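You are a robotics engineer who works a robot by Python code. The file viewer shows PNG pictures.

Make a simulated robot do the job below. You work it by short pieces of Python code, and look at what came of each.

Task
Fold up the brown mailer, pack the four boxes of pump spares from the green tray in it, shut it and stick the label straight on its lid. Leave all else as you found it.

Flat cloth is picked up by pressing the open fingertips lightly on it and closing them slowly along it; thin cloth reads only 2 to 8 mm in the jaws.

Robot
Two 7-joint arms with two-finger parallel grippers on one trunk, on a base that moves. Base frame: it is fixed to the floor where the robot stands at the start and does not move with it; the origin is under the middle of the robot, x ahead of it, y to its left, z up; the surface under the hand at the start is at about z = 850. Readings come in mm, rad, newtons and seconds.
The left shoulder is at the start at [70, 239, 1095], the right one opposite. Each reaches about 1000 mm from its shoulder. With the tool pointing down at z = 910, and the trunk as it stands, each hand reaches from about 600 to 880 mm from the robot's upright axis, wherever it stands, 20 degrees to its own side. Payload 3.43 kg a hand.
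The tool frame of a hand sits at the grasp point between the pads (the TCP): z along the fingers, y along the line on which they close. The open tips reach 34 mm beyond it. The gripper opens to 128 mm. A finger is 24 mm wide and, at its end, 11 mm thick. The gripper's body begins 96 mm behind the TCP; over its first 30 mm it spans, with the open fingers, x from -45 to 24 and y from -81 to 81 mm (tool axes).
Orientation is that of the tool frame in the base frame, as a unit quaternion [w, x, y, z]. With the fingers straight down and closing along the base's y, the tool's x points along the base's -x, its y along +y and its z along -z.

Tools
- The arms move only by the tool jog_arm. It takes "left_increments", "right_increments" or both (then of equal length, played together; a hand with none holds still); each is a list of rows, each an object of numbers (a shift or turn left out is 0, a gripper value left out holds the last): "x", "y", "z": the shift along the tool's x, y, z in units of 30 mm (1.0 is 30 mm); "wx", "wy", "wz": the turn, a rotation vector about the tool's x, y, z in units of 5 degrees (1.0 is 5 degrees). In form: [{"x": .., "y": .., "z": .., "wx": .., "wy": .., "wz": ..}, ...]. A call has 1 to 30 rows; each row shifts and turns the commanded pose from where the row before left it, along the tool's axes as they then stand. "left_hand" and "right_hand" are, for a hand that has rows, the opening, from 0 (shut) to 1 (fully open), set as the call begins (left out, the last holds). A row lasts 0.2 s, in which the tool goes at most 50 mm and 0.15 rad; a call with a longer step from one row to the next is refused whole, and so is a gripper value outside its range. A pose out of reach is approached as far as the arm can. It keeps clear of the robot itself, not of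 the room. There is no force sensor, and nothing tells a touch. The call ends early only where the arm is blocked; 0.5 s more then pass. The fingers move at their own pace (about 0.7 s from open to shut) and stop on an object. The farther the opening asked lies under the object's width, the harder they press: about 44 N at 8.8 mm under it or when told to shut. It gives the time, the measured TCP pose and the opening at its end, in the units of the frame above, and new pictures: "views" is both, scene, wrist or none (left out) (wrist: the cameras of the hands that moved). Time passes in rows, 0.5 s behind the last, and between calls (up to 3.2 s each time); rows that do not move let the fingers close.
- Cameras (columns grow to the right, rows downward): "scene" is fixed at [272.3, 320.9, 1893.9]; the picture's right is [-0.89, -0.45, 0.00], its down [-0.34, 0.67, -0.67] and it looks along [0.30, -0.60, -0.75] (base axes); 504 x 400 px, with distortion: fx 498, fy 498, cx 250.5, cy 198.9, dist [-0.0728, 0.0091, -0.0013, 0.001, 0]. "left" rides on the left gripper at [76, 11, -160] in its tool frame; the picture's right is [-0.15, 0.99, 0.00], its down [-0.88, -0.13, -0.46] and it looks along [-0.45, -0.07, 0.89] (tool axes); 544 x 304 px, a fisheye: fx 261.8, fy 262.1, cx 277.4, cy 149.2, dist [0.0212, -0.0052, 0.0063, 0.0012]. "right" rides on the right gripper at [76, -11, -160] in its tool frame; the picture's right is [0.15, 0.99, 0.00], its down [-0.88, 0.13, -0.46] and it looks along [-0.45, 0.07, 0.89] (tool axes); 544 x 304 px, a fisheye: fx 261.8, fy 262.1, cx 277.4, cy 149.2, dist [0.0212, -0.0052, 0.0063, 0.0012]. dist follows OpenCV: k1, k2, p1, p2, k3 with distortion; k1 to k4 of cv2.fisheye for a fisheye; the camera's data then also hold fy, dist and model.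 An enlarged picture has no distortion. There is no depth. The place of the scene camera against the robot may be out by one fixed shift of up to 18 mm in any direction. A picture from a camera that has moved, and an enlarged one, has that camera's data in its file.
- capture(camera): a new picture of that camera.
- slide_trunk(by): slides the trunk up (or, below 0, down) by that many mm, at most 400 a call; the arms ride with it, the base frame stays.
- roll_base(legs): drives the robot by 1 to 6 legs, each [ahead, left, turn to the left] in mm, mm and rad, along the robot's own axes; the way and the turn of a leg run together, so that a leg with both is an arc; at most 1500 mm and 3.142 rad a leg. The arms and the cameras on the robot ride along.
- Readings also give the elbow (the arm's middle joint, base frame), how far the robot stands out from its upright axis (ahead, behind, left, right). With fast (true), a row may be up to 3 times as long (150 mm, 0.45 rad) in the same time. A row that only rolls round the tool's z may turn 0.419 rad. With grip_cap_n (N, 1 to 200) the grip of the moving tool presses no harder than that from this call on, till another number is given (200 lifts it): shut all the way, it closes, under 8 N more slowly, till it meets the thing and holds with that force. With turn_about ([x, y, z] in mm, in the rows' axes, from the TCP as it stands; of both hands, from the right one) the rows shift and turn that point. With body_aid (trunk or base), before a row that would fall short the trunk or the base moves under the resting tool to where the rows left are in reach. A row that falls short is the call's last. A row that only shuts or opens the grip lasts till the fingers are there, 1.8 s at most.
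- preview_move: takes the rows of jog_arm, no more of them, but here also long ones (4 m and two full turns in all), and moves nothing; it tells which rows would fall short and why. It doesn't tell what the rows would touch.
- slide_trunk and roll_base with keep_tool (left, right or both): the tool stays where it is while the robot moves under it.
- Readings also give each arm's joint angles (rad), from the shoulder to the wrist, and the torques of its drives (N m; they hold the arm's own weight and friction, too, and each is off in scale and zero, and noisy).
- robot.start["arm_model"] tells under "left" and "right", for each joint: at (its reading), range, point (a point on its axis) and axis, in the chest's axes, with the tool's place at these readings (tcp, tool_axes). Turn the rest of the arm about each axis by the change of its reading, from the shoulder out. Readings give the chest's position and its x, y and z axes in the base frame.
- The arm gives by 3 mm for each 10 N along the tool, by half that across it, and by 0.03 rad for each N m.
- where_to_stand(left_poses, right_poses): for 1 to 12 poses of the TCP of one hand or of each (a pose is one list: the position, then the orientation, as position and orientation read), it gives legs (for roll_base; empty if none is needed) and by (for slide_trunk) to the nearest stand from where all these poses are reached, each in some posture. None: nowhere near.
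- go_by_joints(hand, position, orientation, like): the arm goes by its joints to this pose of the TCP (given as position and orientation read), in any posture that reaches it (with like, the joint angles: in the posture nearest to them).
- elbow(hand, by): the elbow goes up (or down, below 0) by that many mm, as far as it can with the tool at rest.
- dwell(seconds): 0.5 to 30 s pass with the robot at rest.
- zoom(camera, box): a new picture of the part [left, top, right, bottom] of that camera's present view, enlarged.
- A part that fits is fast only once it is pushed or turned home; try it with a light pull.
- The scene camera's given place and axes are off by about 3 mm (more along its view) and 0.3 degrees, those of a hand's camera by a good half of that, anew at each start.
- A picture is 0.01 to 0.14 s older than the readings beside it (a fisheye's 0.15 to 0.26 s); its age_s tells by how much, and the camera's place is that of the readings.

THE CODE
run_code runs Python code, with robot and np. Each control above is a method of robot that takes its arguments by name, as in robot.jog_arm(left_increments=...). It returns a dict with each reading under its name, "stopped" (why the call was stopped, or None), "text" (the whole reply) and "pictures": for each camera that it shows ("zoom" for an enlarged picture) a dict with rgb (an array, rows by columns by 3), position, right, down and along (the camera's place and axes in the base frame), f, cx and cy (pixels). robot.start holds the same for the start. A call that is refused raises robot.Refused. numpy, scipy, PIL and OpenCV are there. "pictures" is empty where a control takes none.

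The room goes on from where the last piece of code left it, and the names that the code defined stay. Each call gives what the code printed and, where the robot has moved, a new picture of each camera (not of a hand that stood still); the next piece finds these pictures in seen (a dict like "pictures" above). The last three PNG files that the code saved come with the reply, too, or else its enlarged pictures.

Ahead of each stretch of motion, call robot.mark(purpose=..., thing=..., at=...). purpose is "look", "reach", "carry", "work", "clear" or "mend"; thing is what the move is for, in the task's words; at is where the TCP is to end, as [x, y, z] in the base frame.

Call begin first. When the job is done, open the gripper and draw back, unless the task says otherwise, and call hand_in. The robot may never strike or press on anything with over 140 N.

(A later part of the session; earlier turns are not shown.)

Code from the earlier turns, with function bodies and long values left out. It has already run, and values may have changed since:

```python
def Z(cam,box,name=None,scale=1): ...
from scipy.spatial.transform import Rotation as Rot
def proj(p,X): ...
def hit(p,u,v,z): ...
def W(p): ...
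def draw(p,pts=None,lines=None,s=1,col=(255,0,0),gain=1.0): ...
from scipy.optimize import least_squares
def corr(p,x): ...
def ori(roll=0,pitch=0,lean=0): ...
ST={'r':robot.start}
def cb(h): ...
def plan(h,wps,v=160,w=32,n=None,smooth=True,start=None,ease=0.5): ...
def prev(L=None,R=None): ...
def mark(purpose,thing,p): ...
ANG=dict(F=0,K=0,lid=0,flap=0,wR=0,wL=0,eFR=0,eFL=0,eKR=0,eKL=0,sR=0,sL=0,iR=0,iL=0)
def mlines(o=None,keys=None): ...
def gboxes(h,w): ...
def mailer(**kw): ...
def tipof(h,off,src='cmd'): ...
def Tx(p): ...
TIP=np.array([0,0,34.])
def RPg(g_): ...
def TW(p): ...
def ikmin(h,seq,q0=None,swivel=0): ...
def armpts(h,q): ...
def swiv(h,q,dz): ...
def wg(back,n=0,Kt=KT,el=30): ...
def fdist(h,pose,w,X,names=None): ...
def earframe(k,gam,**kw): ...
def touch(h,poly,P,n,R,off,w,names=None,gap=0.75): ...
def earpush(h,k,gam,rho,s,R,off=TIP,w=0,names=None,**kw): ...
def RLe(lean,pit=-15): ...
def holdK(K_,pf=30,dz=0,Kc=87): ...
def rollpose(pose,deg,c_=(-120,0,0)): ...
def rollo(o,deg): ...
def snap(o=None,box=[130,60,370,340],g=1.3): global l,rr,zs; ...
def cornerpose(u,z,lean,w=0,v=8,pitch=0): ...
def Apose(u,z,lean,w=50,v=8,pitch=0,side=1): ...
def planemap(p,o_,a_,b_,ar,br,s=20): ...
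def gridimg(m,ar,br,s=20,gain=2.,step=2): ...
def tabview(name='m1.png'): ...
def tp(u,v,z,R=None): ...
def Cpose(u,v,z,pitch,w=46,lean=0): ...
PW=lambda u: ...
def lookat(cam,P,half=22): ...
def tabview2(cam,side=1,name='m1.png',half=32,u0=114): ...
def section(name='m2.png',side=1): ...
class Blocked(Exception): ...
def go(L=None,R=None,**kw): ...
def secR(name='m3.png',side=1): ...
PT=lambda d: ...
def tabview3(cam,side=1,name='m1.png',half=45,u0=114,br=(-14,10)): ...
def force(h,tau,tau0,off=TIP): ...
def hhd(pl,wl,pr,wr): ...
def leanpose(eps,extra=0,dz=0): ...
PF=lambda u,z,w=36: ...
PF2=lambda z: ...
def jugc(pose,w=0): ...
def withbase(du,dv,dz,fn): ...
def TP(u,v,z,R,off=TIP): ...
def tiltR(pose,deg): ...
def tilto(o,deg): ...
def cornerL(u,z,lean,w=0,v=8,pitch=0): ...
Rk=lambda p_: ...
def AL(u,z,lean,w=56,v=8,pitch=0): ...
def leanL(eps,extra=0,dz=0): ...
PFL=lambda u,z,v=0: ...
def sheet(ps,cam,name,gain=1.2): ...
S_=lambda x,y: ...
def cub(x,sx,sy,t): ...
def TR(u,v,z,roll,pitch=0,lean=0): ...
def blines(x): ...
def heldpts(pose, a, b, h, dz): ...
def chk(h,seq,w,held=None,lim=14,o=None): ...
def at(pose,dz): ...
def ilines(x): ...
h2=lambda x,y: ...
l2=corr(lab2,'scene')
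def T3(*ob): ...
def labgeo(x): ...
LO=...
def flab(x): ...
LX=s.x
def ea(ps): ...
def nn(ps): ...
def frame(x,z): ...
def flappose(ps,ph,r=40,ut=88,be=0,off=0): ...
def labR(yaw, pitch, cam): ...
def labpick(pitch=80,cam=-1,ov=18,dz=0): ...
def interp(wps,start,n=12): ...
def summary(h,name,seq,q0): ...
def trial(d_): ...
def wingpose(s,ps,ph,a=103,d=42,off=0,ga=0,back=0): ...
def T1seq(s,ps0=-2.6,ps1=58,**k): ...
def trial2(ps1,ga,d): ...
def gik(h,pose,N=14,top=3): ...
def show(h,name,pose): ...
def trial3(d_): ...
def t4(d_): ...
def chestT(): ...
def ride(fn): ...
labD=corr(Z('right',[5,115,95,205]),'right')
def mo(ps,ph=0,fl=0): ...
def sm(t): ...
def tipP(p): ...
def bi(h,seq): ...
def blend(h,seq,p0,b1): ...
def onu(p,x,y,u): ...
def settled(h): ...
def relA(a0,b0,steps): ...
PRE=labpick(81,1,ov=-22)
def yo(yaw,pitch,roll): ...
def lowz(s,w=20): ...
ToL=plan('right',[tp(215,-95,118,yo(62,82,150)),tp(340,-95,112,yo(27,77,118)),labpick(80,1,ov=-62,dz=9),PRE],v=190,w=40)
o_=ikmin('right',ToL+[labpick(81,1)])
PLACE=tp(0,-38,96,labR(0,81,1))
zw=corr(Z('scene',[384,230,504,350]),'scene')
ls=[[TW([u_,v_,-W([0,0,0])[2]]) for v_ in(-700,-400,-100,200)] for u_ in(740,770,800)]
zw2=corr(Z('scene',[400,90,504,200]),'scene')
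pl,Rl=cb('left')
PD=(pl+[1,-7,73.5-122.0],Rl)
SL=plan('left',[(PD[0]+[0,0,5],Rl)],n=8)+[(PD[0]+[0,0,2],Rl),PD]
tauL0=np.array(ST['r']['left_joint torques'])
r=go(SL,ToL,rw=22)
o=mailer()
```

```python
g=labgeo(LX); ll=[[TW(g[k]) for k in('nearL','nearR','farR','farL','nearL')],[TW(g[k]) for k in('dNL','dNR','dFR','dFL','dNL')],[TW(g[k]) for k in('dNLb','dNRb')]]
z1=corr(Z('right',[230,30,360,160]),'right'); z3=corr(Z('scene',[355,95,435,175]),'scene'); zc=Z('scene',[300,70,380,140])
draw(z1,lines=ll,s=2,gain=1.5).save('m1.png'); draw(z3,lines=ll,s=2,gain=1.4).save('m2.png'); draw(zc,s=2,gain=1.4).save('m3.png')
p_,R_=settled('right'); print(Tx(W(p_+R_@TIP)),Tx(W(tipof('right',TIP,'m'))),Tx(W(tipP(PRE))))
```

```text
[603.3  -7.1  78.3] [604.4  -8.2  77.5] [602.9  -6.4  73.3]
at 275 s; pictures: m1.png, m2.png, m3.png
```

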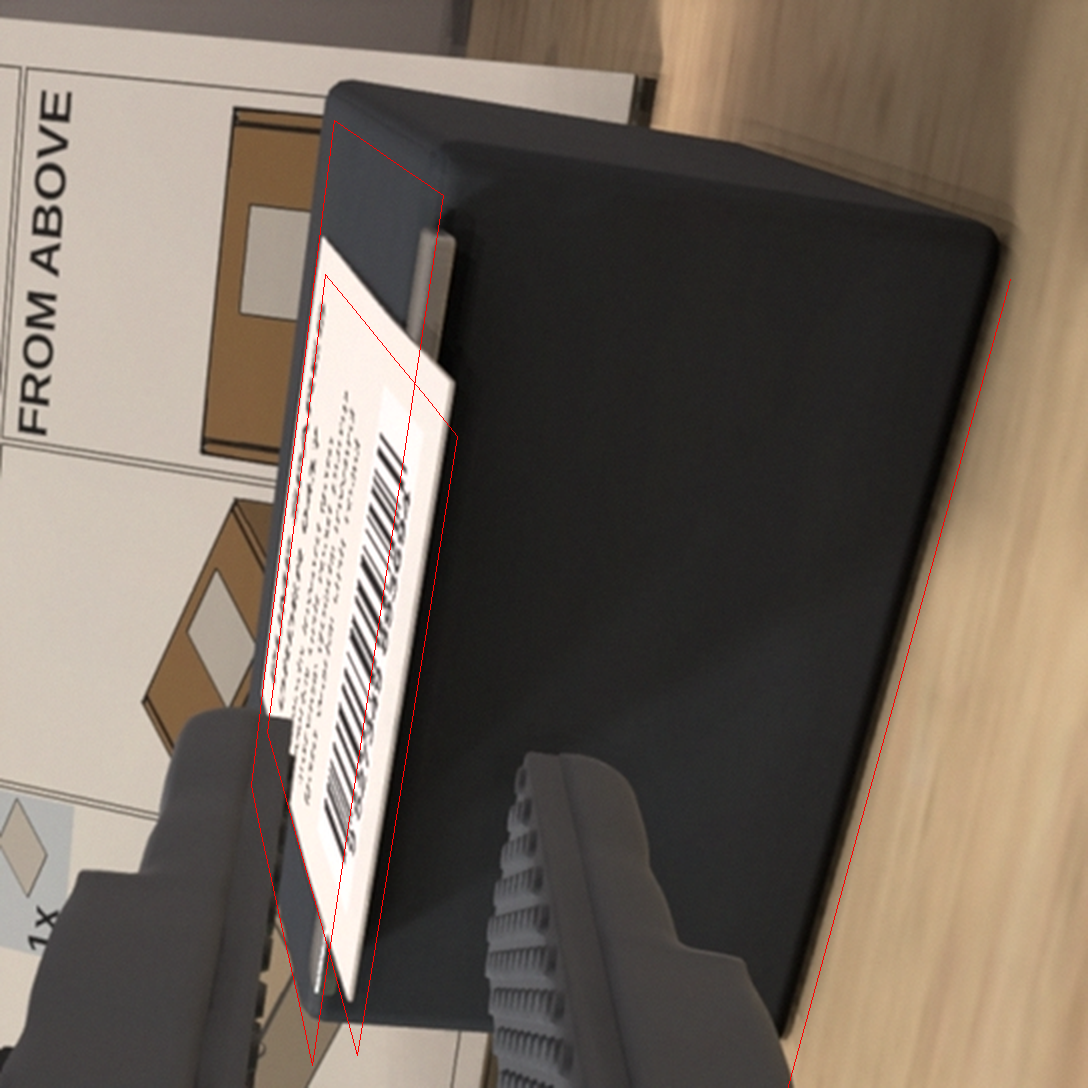

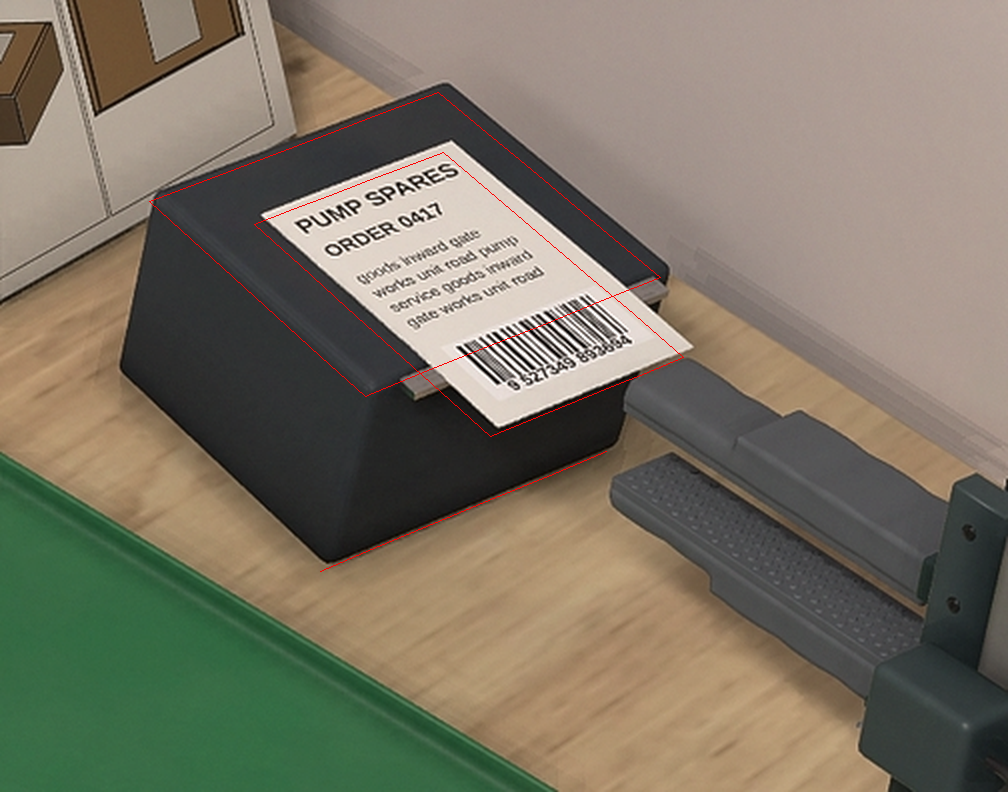

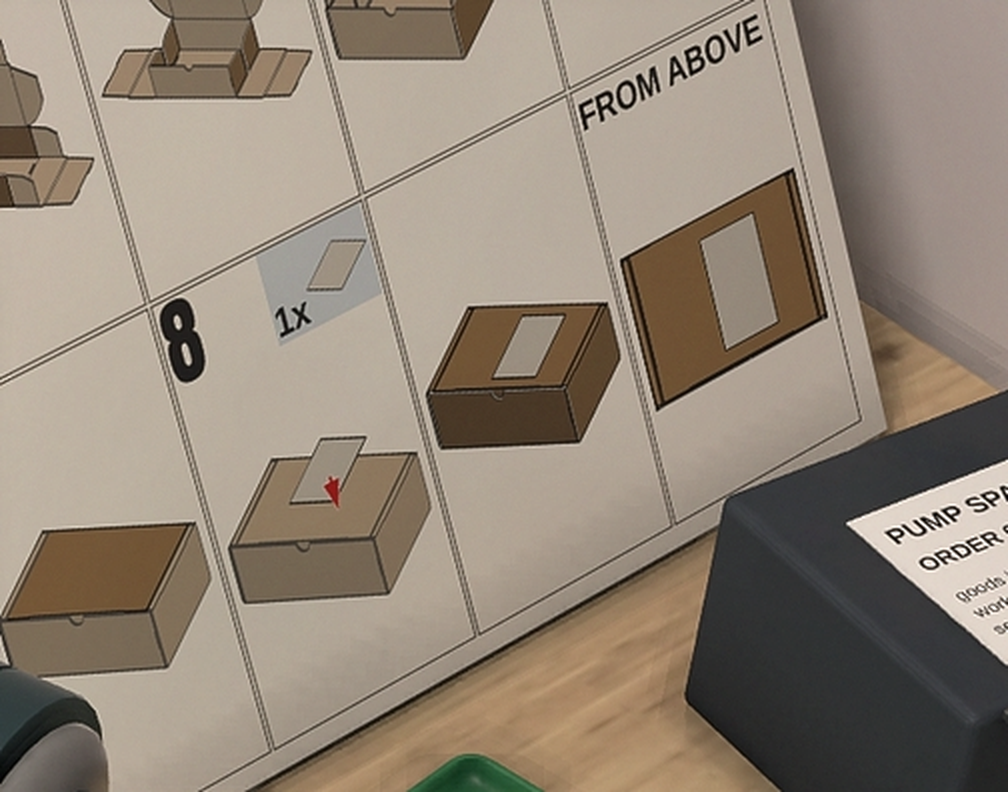

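```python
import cv2
Hm=cv2.getPerspectiveTransform(np.float32([(622,260),(793,170),(827,317),(658,409)]),np.float32([(-121,78),(121,78),(121,-78),(-121,-78)]))
q=cv2.perspectiveTransform(np.float32([[(700,240),(754,211),(778,321),(727,351)]]),Hm)[0]; print(q,q.mean(0))
LO=[o_ for o_ in LO if o_[0] is not l2]+[(z1,'nearR',455,384,2),(z1,'nearL',352,1001,2),(z1,'farR',323,236,2),(z1,'dNRb',1003,228,.4),(z1,'dNR',447,140,.3),(z1,'dFR',335,76,.3),
(z3,'nearR',693,348,1),(z3,'nearL',497,427,1),(z3,'farR',451,141,1),(z3,'farL',261,213,1),(z3,'dNLb',330,564,.4),(z3,'dFLb',119,370,.4),(labD,'nearR',228,302,.5),(labD,'nearL',578,392,.5),(labD,'farR',362,664,.5),(labD,'farL',660,732,.5)]
def flab(x):
    g=labgeo(x); r=[]
    for p,k,a,b,wt in LO:
        X=TW(g[k])+(x[11:14] if p is z3 else (x[14:17] if p is not z1 else 0)); r+=list((proj(p,X)-h2(a,b))/p['f']*np.linalg.norm(X-p['position'])*wt)
    return r+list(x[11:17]*0.3)
s=least_squares(flab,np.r_[LX,0,0,0]); LX=s.x; print(LX.round(1)); print(np.round(s.fun,1))
print(np.sqrt(np.diag(np.linalg.inv(s.jac.T@s.jac))).round(1))
g=labgeo(LX); ll=[[TW(g[k]) for k in('nearL','nearR','farR','farL','nearL')],[TW(g[k]) for k in('dNL','dNR','dFR','dFL','dNL')],[TW(g[k]) for k in('dNLb','dNRb')]]
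draw(z1,lines=ll,s=2,gain=1.5).save('m1.png')
for k,(x_,y_) in dict(barR=(455,238),barL=(333,995)).items():
    X=Tx(hit(z1,*h2(x_,y_),TW([0,0,LX[5]-3])[2])); print(k,X)
```

```text
[[-18.   58.4]
 [ 58.9  58.9]
 [ 56.7 -56.6]
 [-17.1 -58.8]] [20.1  0.5]
[611.8  19.6  -9.5  75.7 114.   73.6  74.4 116.5  33.4 140.2  72.9  -2.6   0.6  -0.7  -1.4   4.7  -1.8]
[ 0.2 -0.   0.8 -0.3 -0.5  0.8  0.7  0.7 -0.1  0.   0.9  0.5  0.1 -0.8  0.7  0.3 -0.6  0.6  0.1  0.4 -0.2  0.4  0.4  0.3 -0.6 -0.5 -0.6 -0.5 -0.5 -0.9  0.3
  1.1  0.2 -0.1  0.1  0.2 -0.3  0.2 -0.2  0.4 -0.2 -0.2  0.4 -0.1 -0.2  0.2 -0.1  0.3 -0.4 -0.3  0.1 -0.4 -0.7 -0.6 -1.4 -0.5 -1.2 -0.4 -1.2 -0.2 -0.8  0.2
 -0.2 -0.4  1.4 -0.5]
[0.3 1.5 0.2 0.5 0.7 0.4 0.4 1.1 0.7 1.3 0.6 1.5 2.6 2.  1.4 1.2 0.8]
barR [664.7  37.5  70.6]
barL [565.4  57.8  70.6]
at 275 s; pictures: m1.png
```

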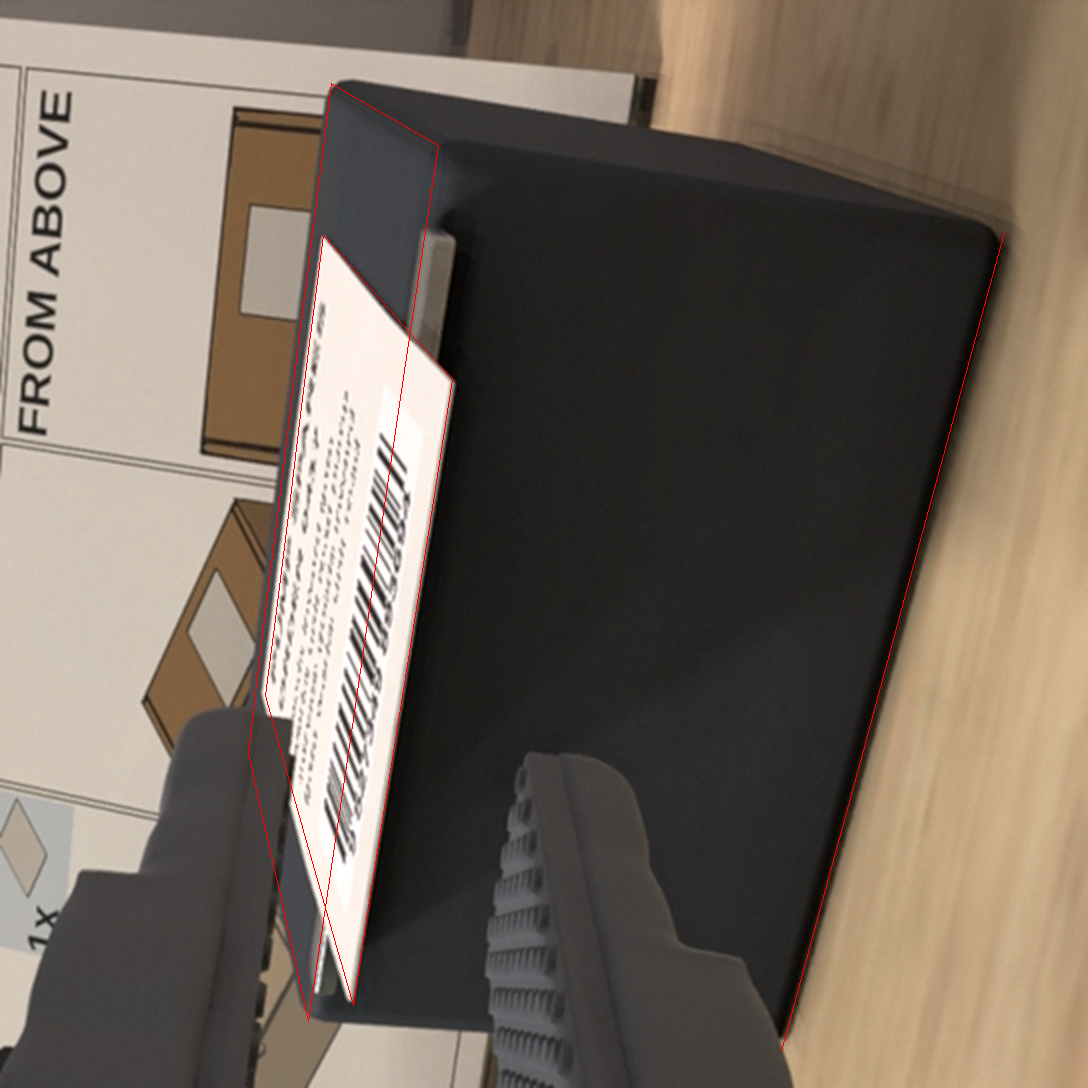

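```python
OV=17
GLb=labpick(81,1,ov=OV,dz=1.0); GLb=(GLb[0]+[-0.5,1.0,-3.8],GLb[1])
RP2=ori(75,0); HL=tp(8,40,150,RP2)
SL=plan('left',[(cb('left')[0]+[0,0,22],cb('left')[1]),HL],n=7)
SR=plan('right',[GLb],n=5)
PLACE=tp(20,-40,96,labR(0,81,1))
ok=prev(SL+[tp(20,45,76,RP2),tp(20,-40,76,RP2),tp(48,45,76,RP2),HL],SR+[labpick(81,1,dz=50),tp(250,-60,140,labR(-5,81,1)),tp(60,-40,130,labR(0,81,1)),PLACE,tp(20,-90,100,labR(0,81,1))])
if ok:
    mark('reach','label',GLb[0])
    r=go(SL,SR)
    p_,R_=settled('right'); print(Tx(W(p_+R_@TIP)),Tx(W(tipP(labpick(81,1,ov=OV,dz=1.0)))))
    z1=corr(Z('right',[215,15,365,165]),'right'); draw(z1,lines=ll,s=2,gain=1.5).save('m1.png')
    l=corr(robot.capture(camera='left')['pictures']['left'],'left'); draw(l,lines=mlines(o,['F','K','lid','sR','sL']),s=2,gain=1.3).save('m2.png')
    z3=corr(Z('scene',[355,95,435,175]),'scene'); draw(z3,s=2,gain=1.4).save('m3.png')
```

```text
preview: every row is in reach
L tcp [  5.3  35.3 183.9] meas-cmd [-2.7 -4.7 -0.1] [-0.5  0.5  0.1] w 14.8 elb [-271. -144.  516.] q [ 1.6 -0.2 -2.   1.  -1.2  1.3 -0.7]
R tcp [472.1 -23.3  79.5] meas-cmd [-0.7 -1.1  3.7] [ 0.5 -0.2  0.2] w 22.0 elb [ 473. -541.  289.] q [ 0.1  1.1 -0.7  1.6  2.   0.6 -2.4]
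t 276.7 chest [-137.2 -632.6  502.4]
[612.4  35.3  74.5] [614.6  36.4  74.3]
at 277 s; pictures: scene, right, left, m1.png, m2.png, m3.png
```

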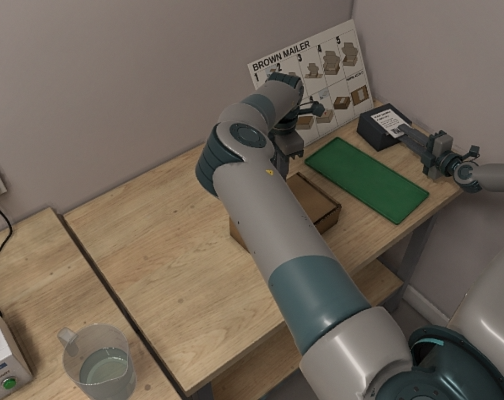

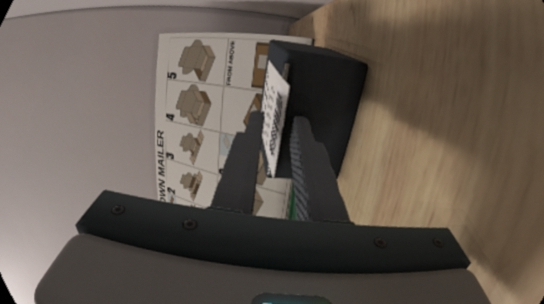

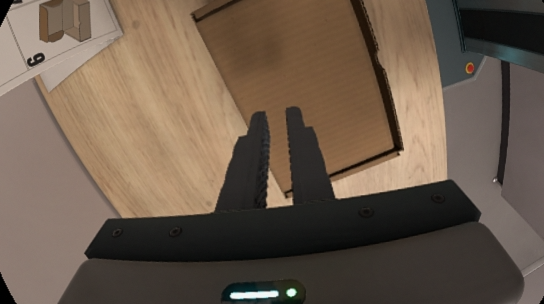

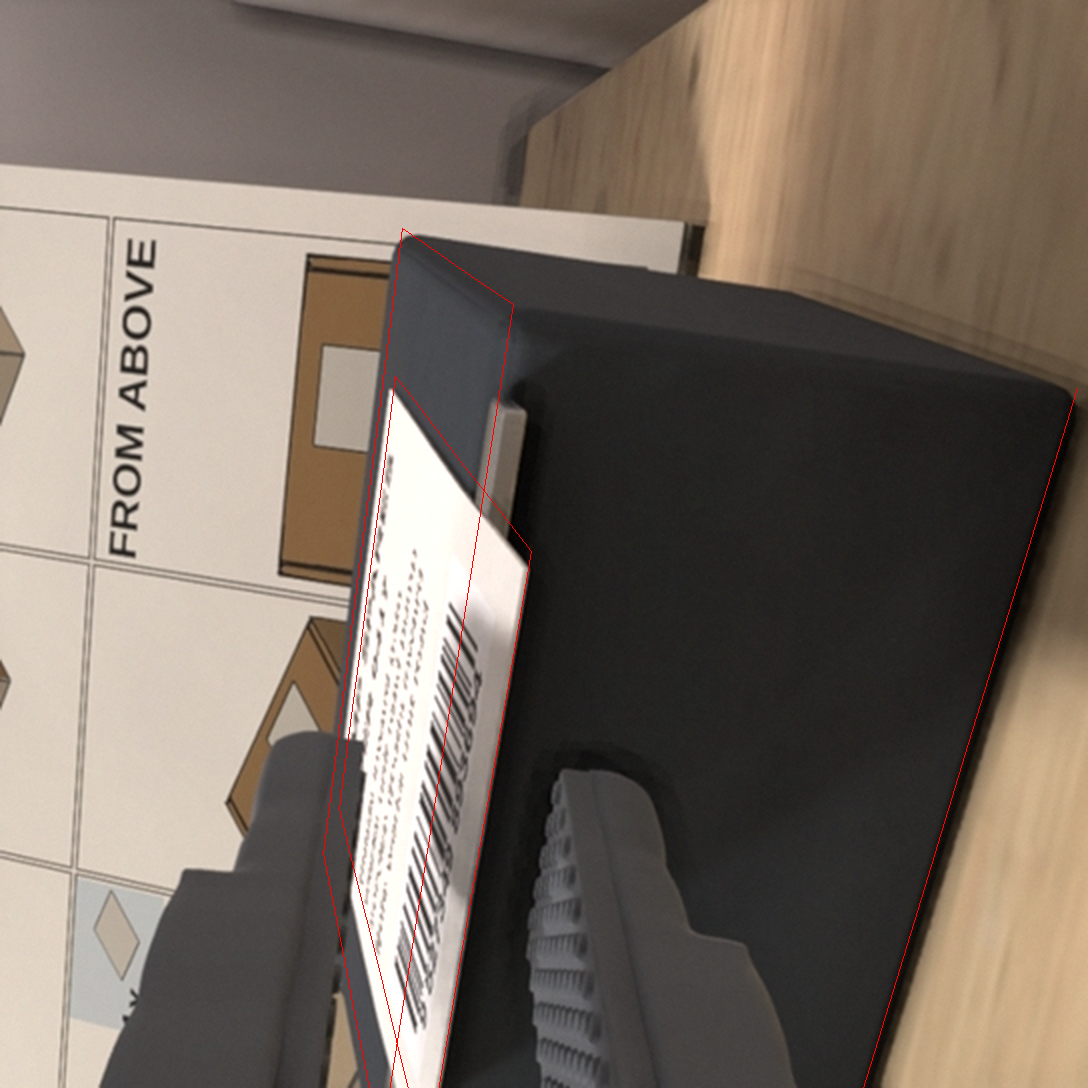

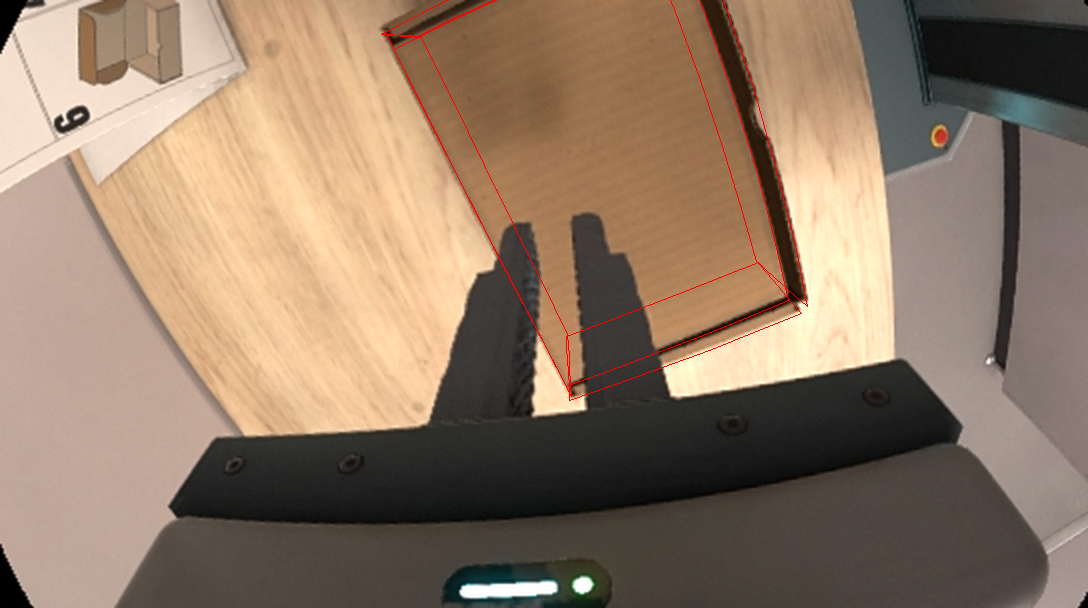

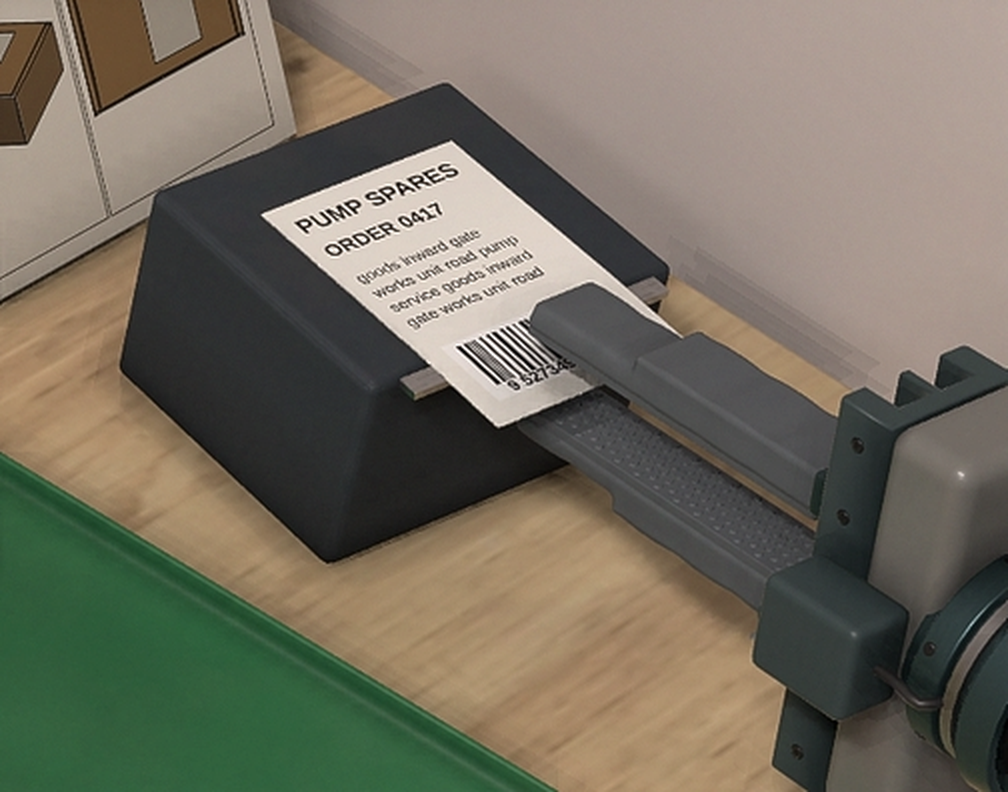

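```python
p,R=cb('right')
mark('reach','label',p)
r=go(None,[(p,R)],rw=0)
z3=corr(Z('scene',[355,95,435,175]),'scene'); draw(z3,s=2,gain=1.4).save('m1.png')
z1=corr(Z('right',[215,15,365,165]),'right'); draw(z1,s=2,gain=1.5).save('m2.png')
```

```text
L tcp [  5.3  35.3 184. ] meas-cmd [-2.7 -4.7  0. ] [-0.4  0.5  0.1] w 14.8 elb [-271. -144.  516.] q [ 1.6 -0.2 -2.   1.  -1.2  1.3 -0.7]
R tcp [472.9 -23.7  82.4] meas-cmd [ 0.1 -1.6  6.6] [ 1.  -0.1 -0. ] w 0.0 elb [ 473. -541.  289.] q [ 0.1  1.1 -0.7  1.6  2.   0.6 -2.4]
t 277.5 chest [-135.8 -632.2  501.4]
at 278 s; pictures: scene, right, m1.png, m2.png
```

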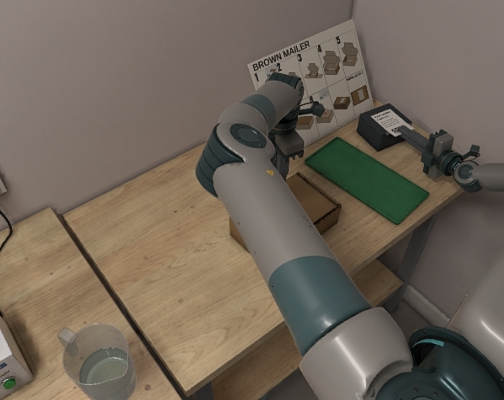

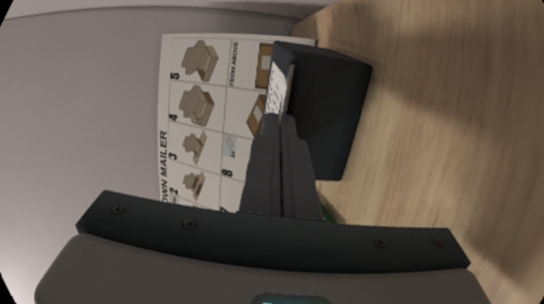

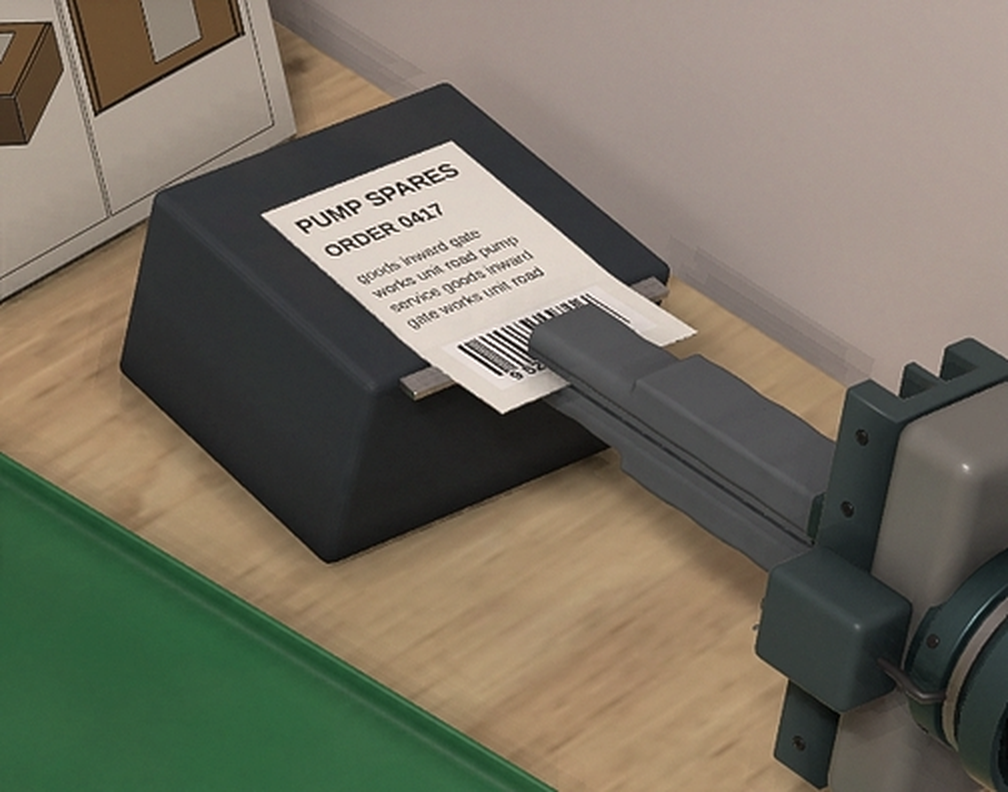

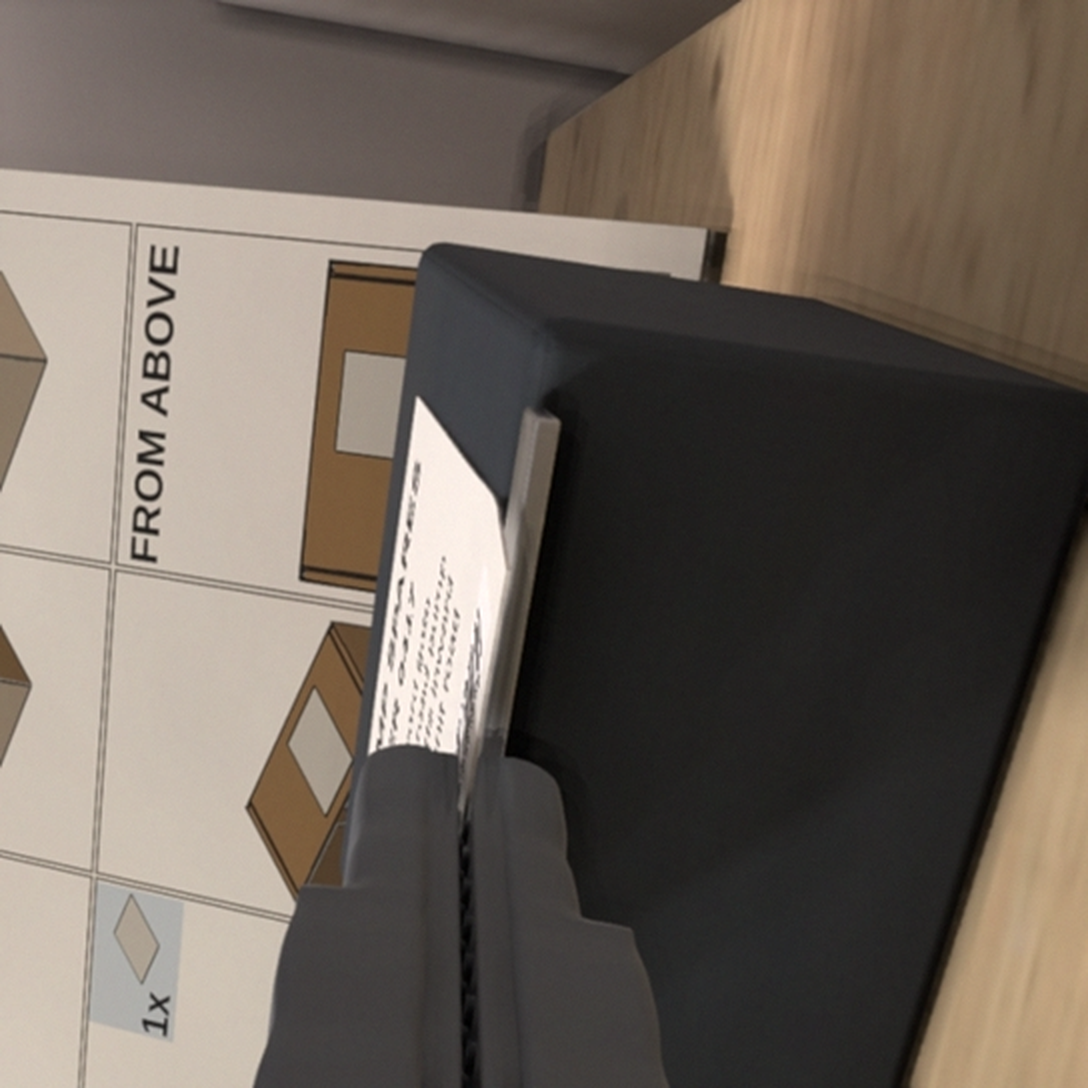

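```python
fw=R[:,2].copy(); fw[2]=0; fw/=np.linalg.norm(fw)
S=[(p+fw*f_+[0,0,h_],R) for h_,f_ in((7,0),(16,1.5),(27,4),(39,7),(51,8),(60,6))]
mark('carry','label',S[-1][0])
r=go(None,S)
z3=corr(Z('scene',[360,80,450,170]),'scene'); draw(z3,s=2,gain=1.4).save('m1.png')
z1=corr(Z('right',[215,15,385,185]),'right'); draw(z1,s=2,gain=1.5).save('m2.png')
```

```text
L tcp [  5.4  35.4 184.3] meas-cmd [-2.6 -4.6  0.3] [-0.5  0.5  0.1] w 14.8 elb [-267. -143.  520.] q [ 1.6 -0.2 -2.   1.  -1.2  1.3 -0.7]
R tcp [473.7 -19.9 139.1] meas-cmd [-0.3 -3.6  3.3] [ 0.4 -0.2  0. ] w 0.0 elb [ 495. -542.  335.] q [ 0.1  1.2 -0.7  1.7  2.2  0.6 -2.5]
t 279.2 chest [-136.  -632.5  501.5]
at 279 s; pictures: scene, right, m1.png, m2.png
```

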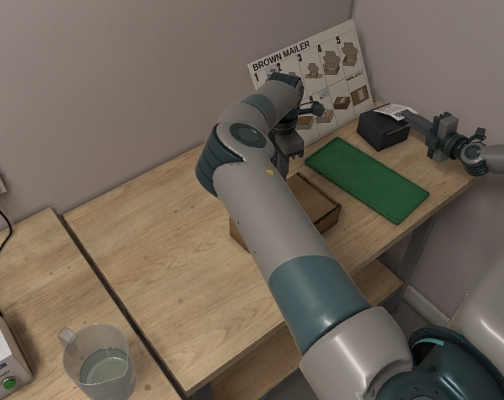

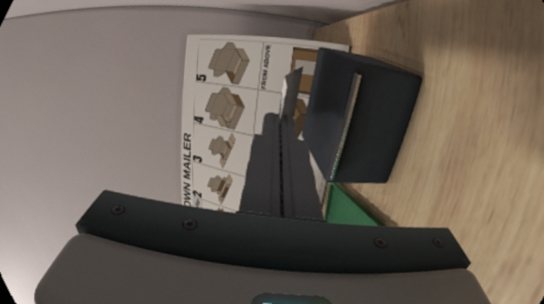

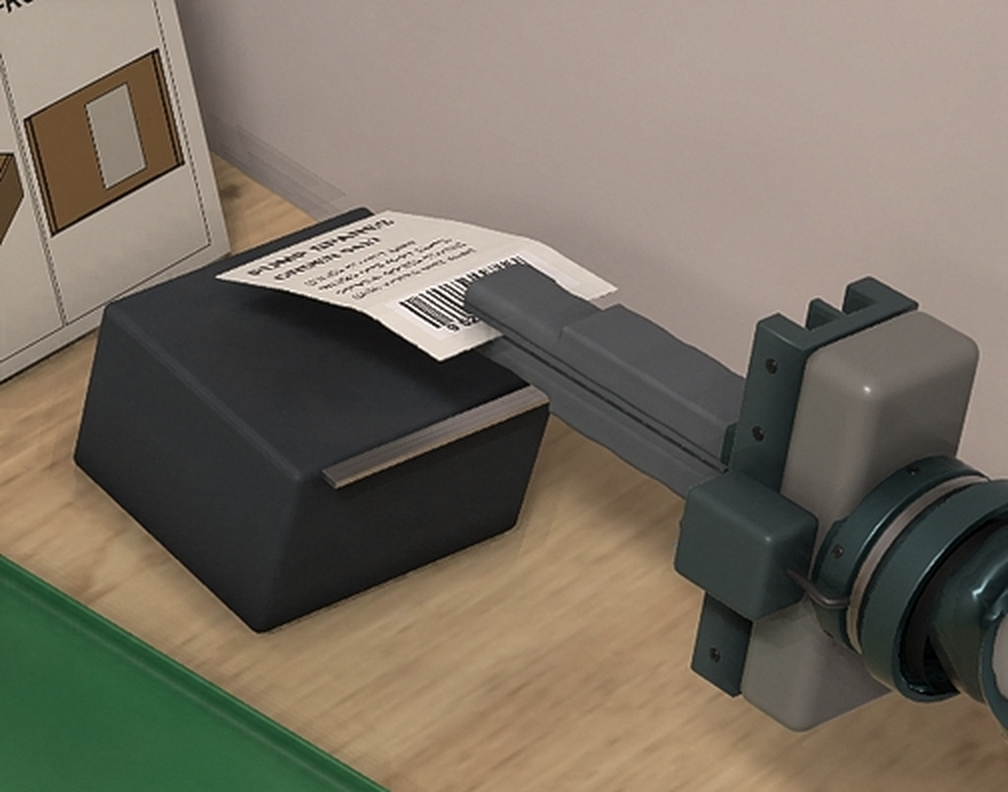

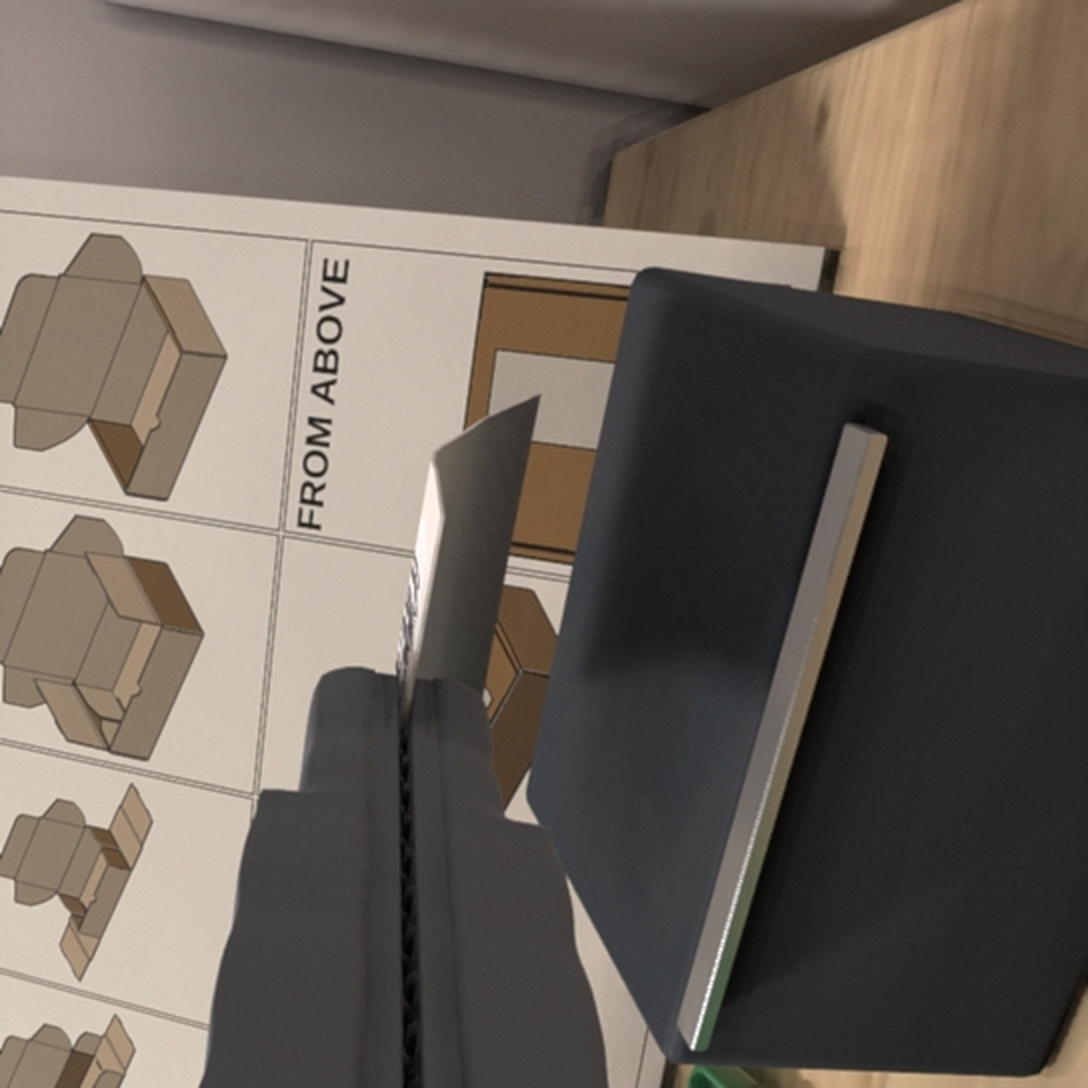

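```python
def labtool(x):
    # tool frame: x to the right, z ahead, y down
    ox,ov,yw,a1,a2=x[:5]; Q=Rot.from_euler('y',yw,degrees=True).as_matrix(); sg=114/3; pts=[np.zeros(3)]; 
    for a in(0,a1,a1+a2): pts.append(pts[-1]+sg*np.array([0,SY*np.sin(np.radians(a)),np.cos(np.radians(a))]))
    return {(i,s):Q@(P+[s*75.7/2,0,0])+[ox,0,34-ov] for i,P in enumerate(pts) for s in(-1,1)}
p_,R_=settled('right'); SY=np.sign(-R_[2,1]); print(SY,R_.round(2))
ob=[(z3,0,-1,440,361,1),(z3,0,1,619,289,1),(z3,1,-1,377,319,.5),(z3,1,1,540,240,.5),(z3,3,-1,216,277,1),(z3,3,1,385,210,1),(z1,0,1,444,515,2),(z1,1,1,436,455,1),(z1,3,1,540,395,2)]
def fl(x):
    g=labtool(x); r=[]
    for p,i,s,a,b,wt in ob:
        X=W(p_+R_@g[i,s])+(x[5:8] if p is z3 else 0); r+=list((proj(p,X)-h2(a,b))/p['f']*np.linalg.norm(X-p['position'])*wt)
    return r+list(x[5:8]*0.3)
s=least_squares(fl,[0,17,0,20,5,0,0,0]); LT=s.x; print(LT.round(1),np.round(s.fun,1)); print(np.sqrt(np.diag(np.linalg.inv(s.jac.T@s.jac))).round(1))
g=labtool(LT); print({k:(p_+R_@v).round(1) for k,v in g.items()})
def lablines(p_,R_,x): g=labtool(x); return [[W(p_+R_@g[i,s]) for i,s in[(0,-1),(1,-1),(2,-1),(3,-1),(3,1),(2,1),(1,1),(0,1),(0,-1)]]]
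draw(z1,lines=lablines(p_,R_,LT),s=2,gain=1.5).save('m1.png'); draw(z3,lines=lablines(p_,R_,LT),s=2,gain=1.4).save('m2.png')
```

```text
1.0 [[ 1.  -0.   0.2]
 [-0.2 -0.1  1. ]
 [-0.  -1.  -0.1]]
[ 1.7 25.1 -0.6 16.1  1.8  3.8  0.7 -0.6] [ 1.4 -0.3  0.3  0.1 -2.1 -1.5 -0.2  0.4 -0.2  0.  -0.1  0.7 -1.4  0.2 -1.  -0.4 -0.3 -0.2  1.1  0.2 -0.2]
[  0.8   3.1   0.3  60.3 120.7   2.8   2.7   2. ]
{(0, -1): array([439.4,  -3.5, 138.9]), (0, 1): array([513.7, -18. , 138.7]), (1, -1): array([446.6,  33.3, 133.3]), (1, 1): array([520.9,  18.8, 133.1]), (2, -1): array([453.2,  67.3, 117.5]), (2, 1): array([527.5,  52.8, 117.3]), (3, -1): array([459.7, 100.7, 100.6]), (3, 1): array([534. ,  86.2, 100.4])}
at 279 s; pictures: m1.png, m2.png
```

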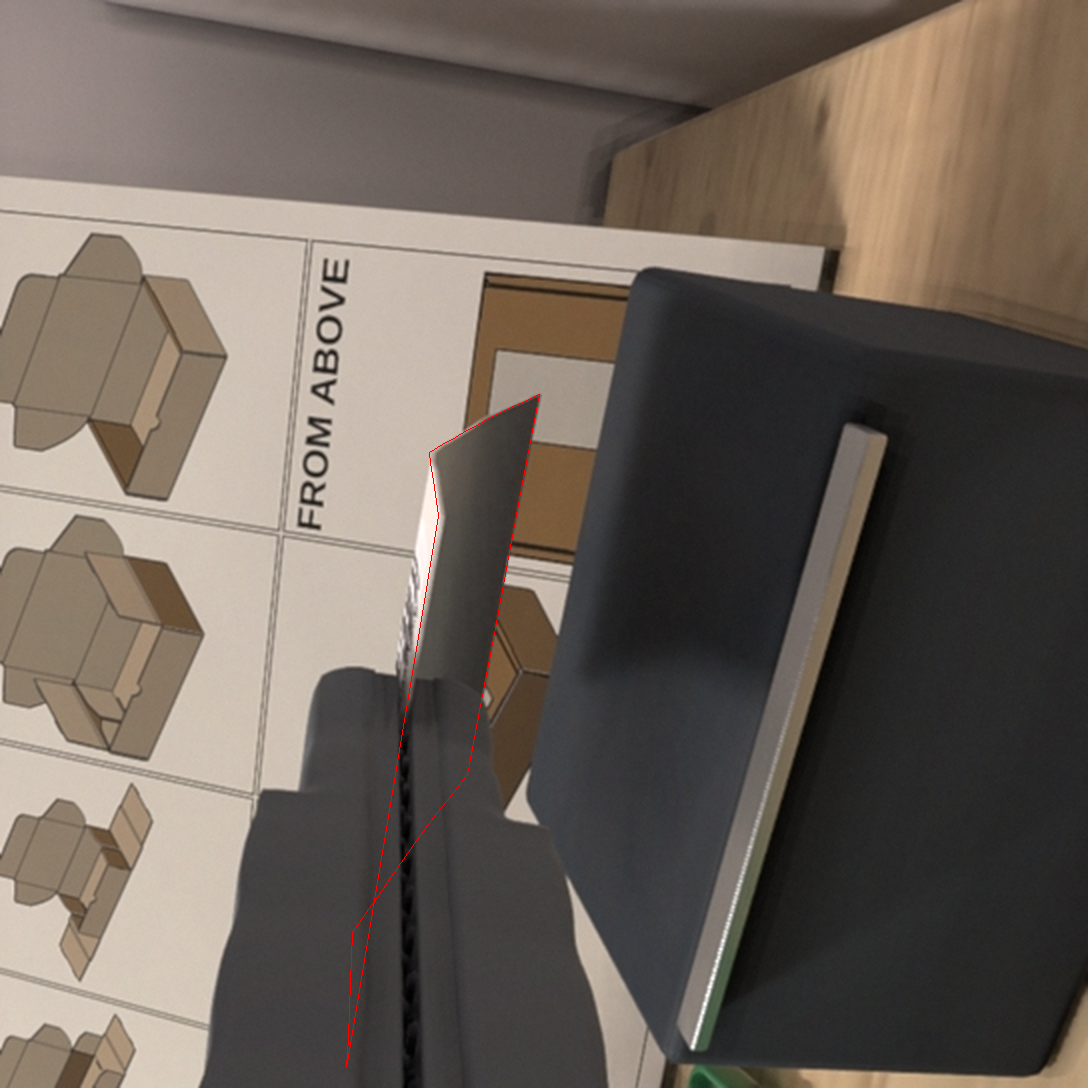

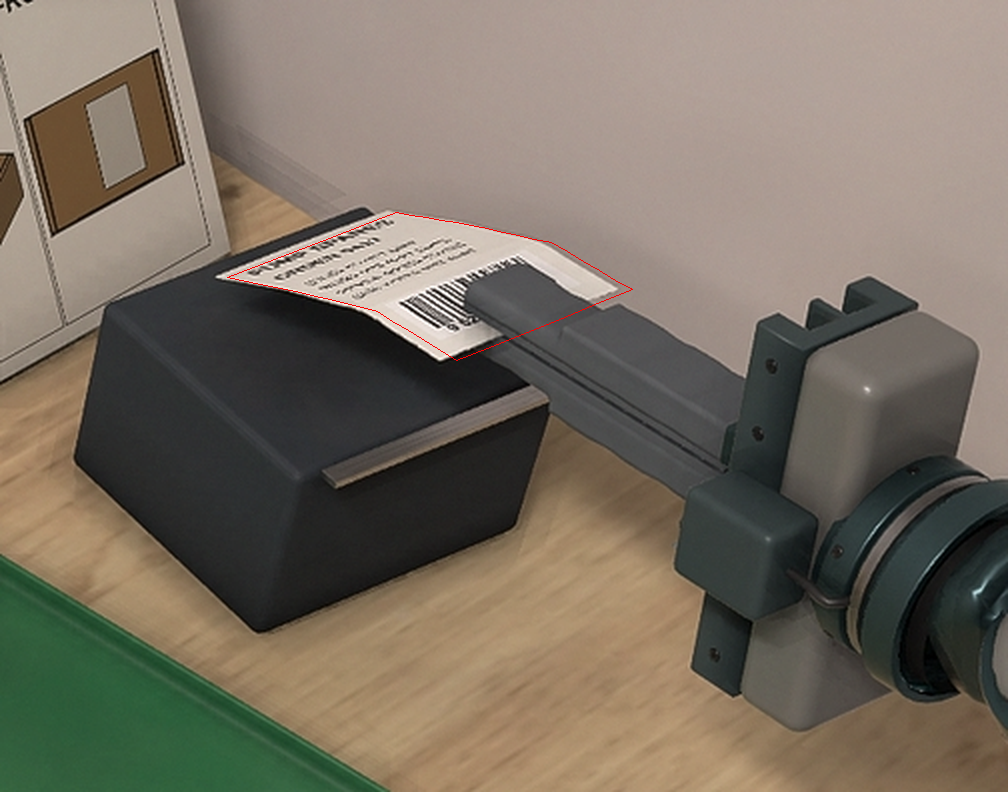

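```python
RL=labR(0.4,81,1)
HOV=tp(19,-28,124,RL)
C=plan('right',[tp(420,-12,142,labR(-9,81,1)),tp(250,-22,144,labR(-4,81,1)),tp(70,-28,136,RL),HOV],v=170,w=35)
print(len(C),[round(lowz(s,0)) for s in C]); print(min(hhd(cb('left'),15,b,0) for b in C))
o_=ikmin('right',C); print(np.array([a for a,b in o_])[::3].round(2),max(b for a,b in o_))
prev(None,C+[tp(19,-34,94,RL),tp(19,-75,102,RL)])
```

```text
15 [89, 96, 98, 98, 99, 99, 99, 99, 99, 97, 96, 94, 91, 84, 79]
(47.3, ('f+0', 'f-0'))
[[ 0.1  1.2 -0.7  1.7  2.3  0.6 -2.6]
 [ 0.1  1.2 -0.7  1.9  2.4  0.8 -2.8]
 [ 0.2  1.1 -0.8  2.1  2.4  0.9 -3. ]
 [ 0.5  1.  -1.3  2.1  2.4  1.1 -3. ]
 [ 0.7  0.8 -1.6  2.1  2.4  1.4 -3. ]] 1.3100164337934652
preview: every row is in reach
at 279 s; pictures: scene
```

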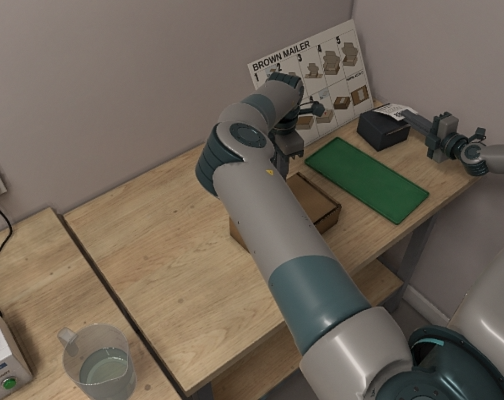

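```python
mark('carry','label',HOV[0])
r=go(None,C)
p_,R_=settled('right'); print(p_+R_@TIP,np.degrees(Rot.from_matrix(R_@RL.T).as_rotvec()))
l=corr(robot.capture(camera='left')['pictures']['left'],'left'); draw(l,lines=mlines(o,['F','K','lid','sR','sL'])+lablines(p_,R_,[LT[0],20,*LT[2:5]]),s=2,gain=1.2).save('m1.png')
zl=corr(Z('left',[190,0,410,200]),'left'); draw(zl,s=2,gain=1.2).save('m2.png')
z1=corr(Z('right',[215,0,395,180]),'right'); draw(z1,lines=mlines(o,['lid'])+lablines(p_,R_,[LT[0],20,*LT[2:5]]),s=2,gain=1.5).save('m3.png')
```

```text
L tcp [  5.8  35.4 184.3] meas-cmd [-2.2 -4.6  0.3] [-0.4  0.5  0.1] w 14.8 elb [-268. -143.  520.] q [ 1.6 -0.2 -2.   1.  -1.2  1.3 -0.7]
R tcp [ 17.7 -65.2 129.6] meas-cmd [-1.5 -3.6  0.3] [ 0.6 -0.2  0.1] w 0.0 elb [ 349. -340.  241.] q [ 0.8  0.7 -1.7  2.1  2.4  1.5 -3. ]
t 282.9 chest [-137.  -632.5  502.7]
[ 16.8 -31.2 124.5] [ 0.7 -0.1  0.1]
at 283 s; pictures: scene, right, m1.png, m2.png, m3.png
```

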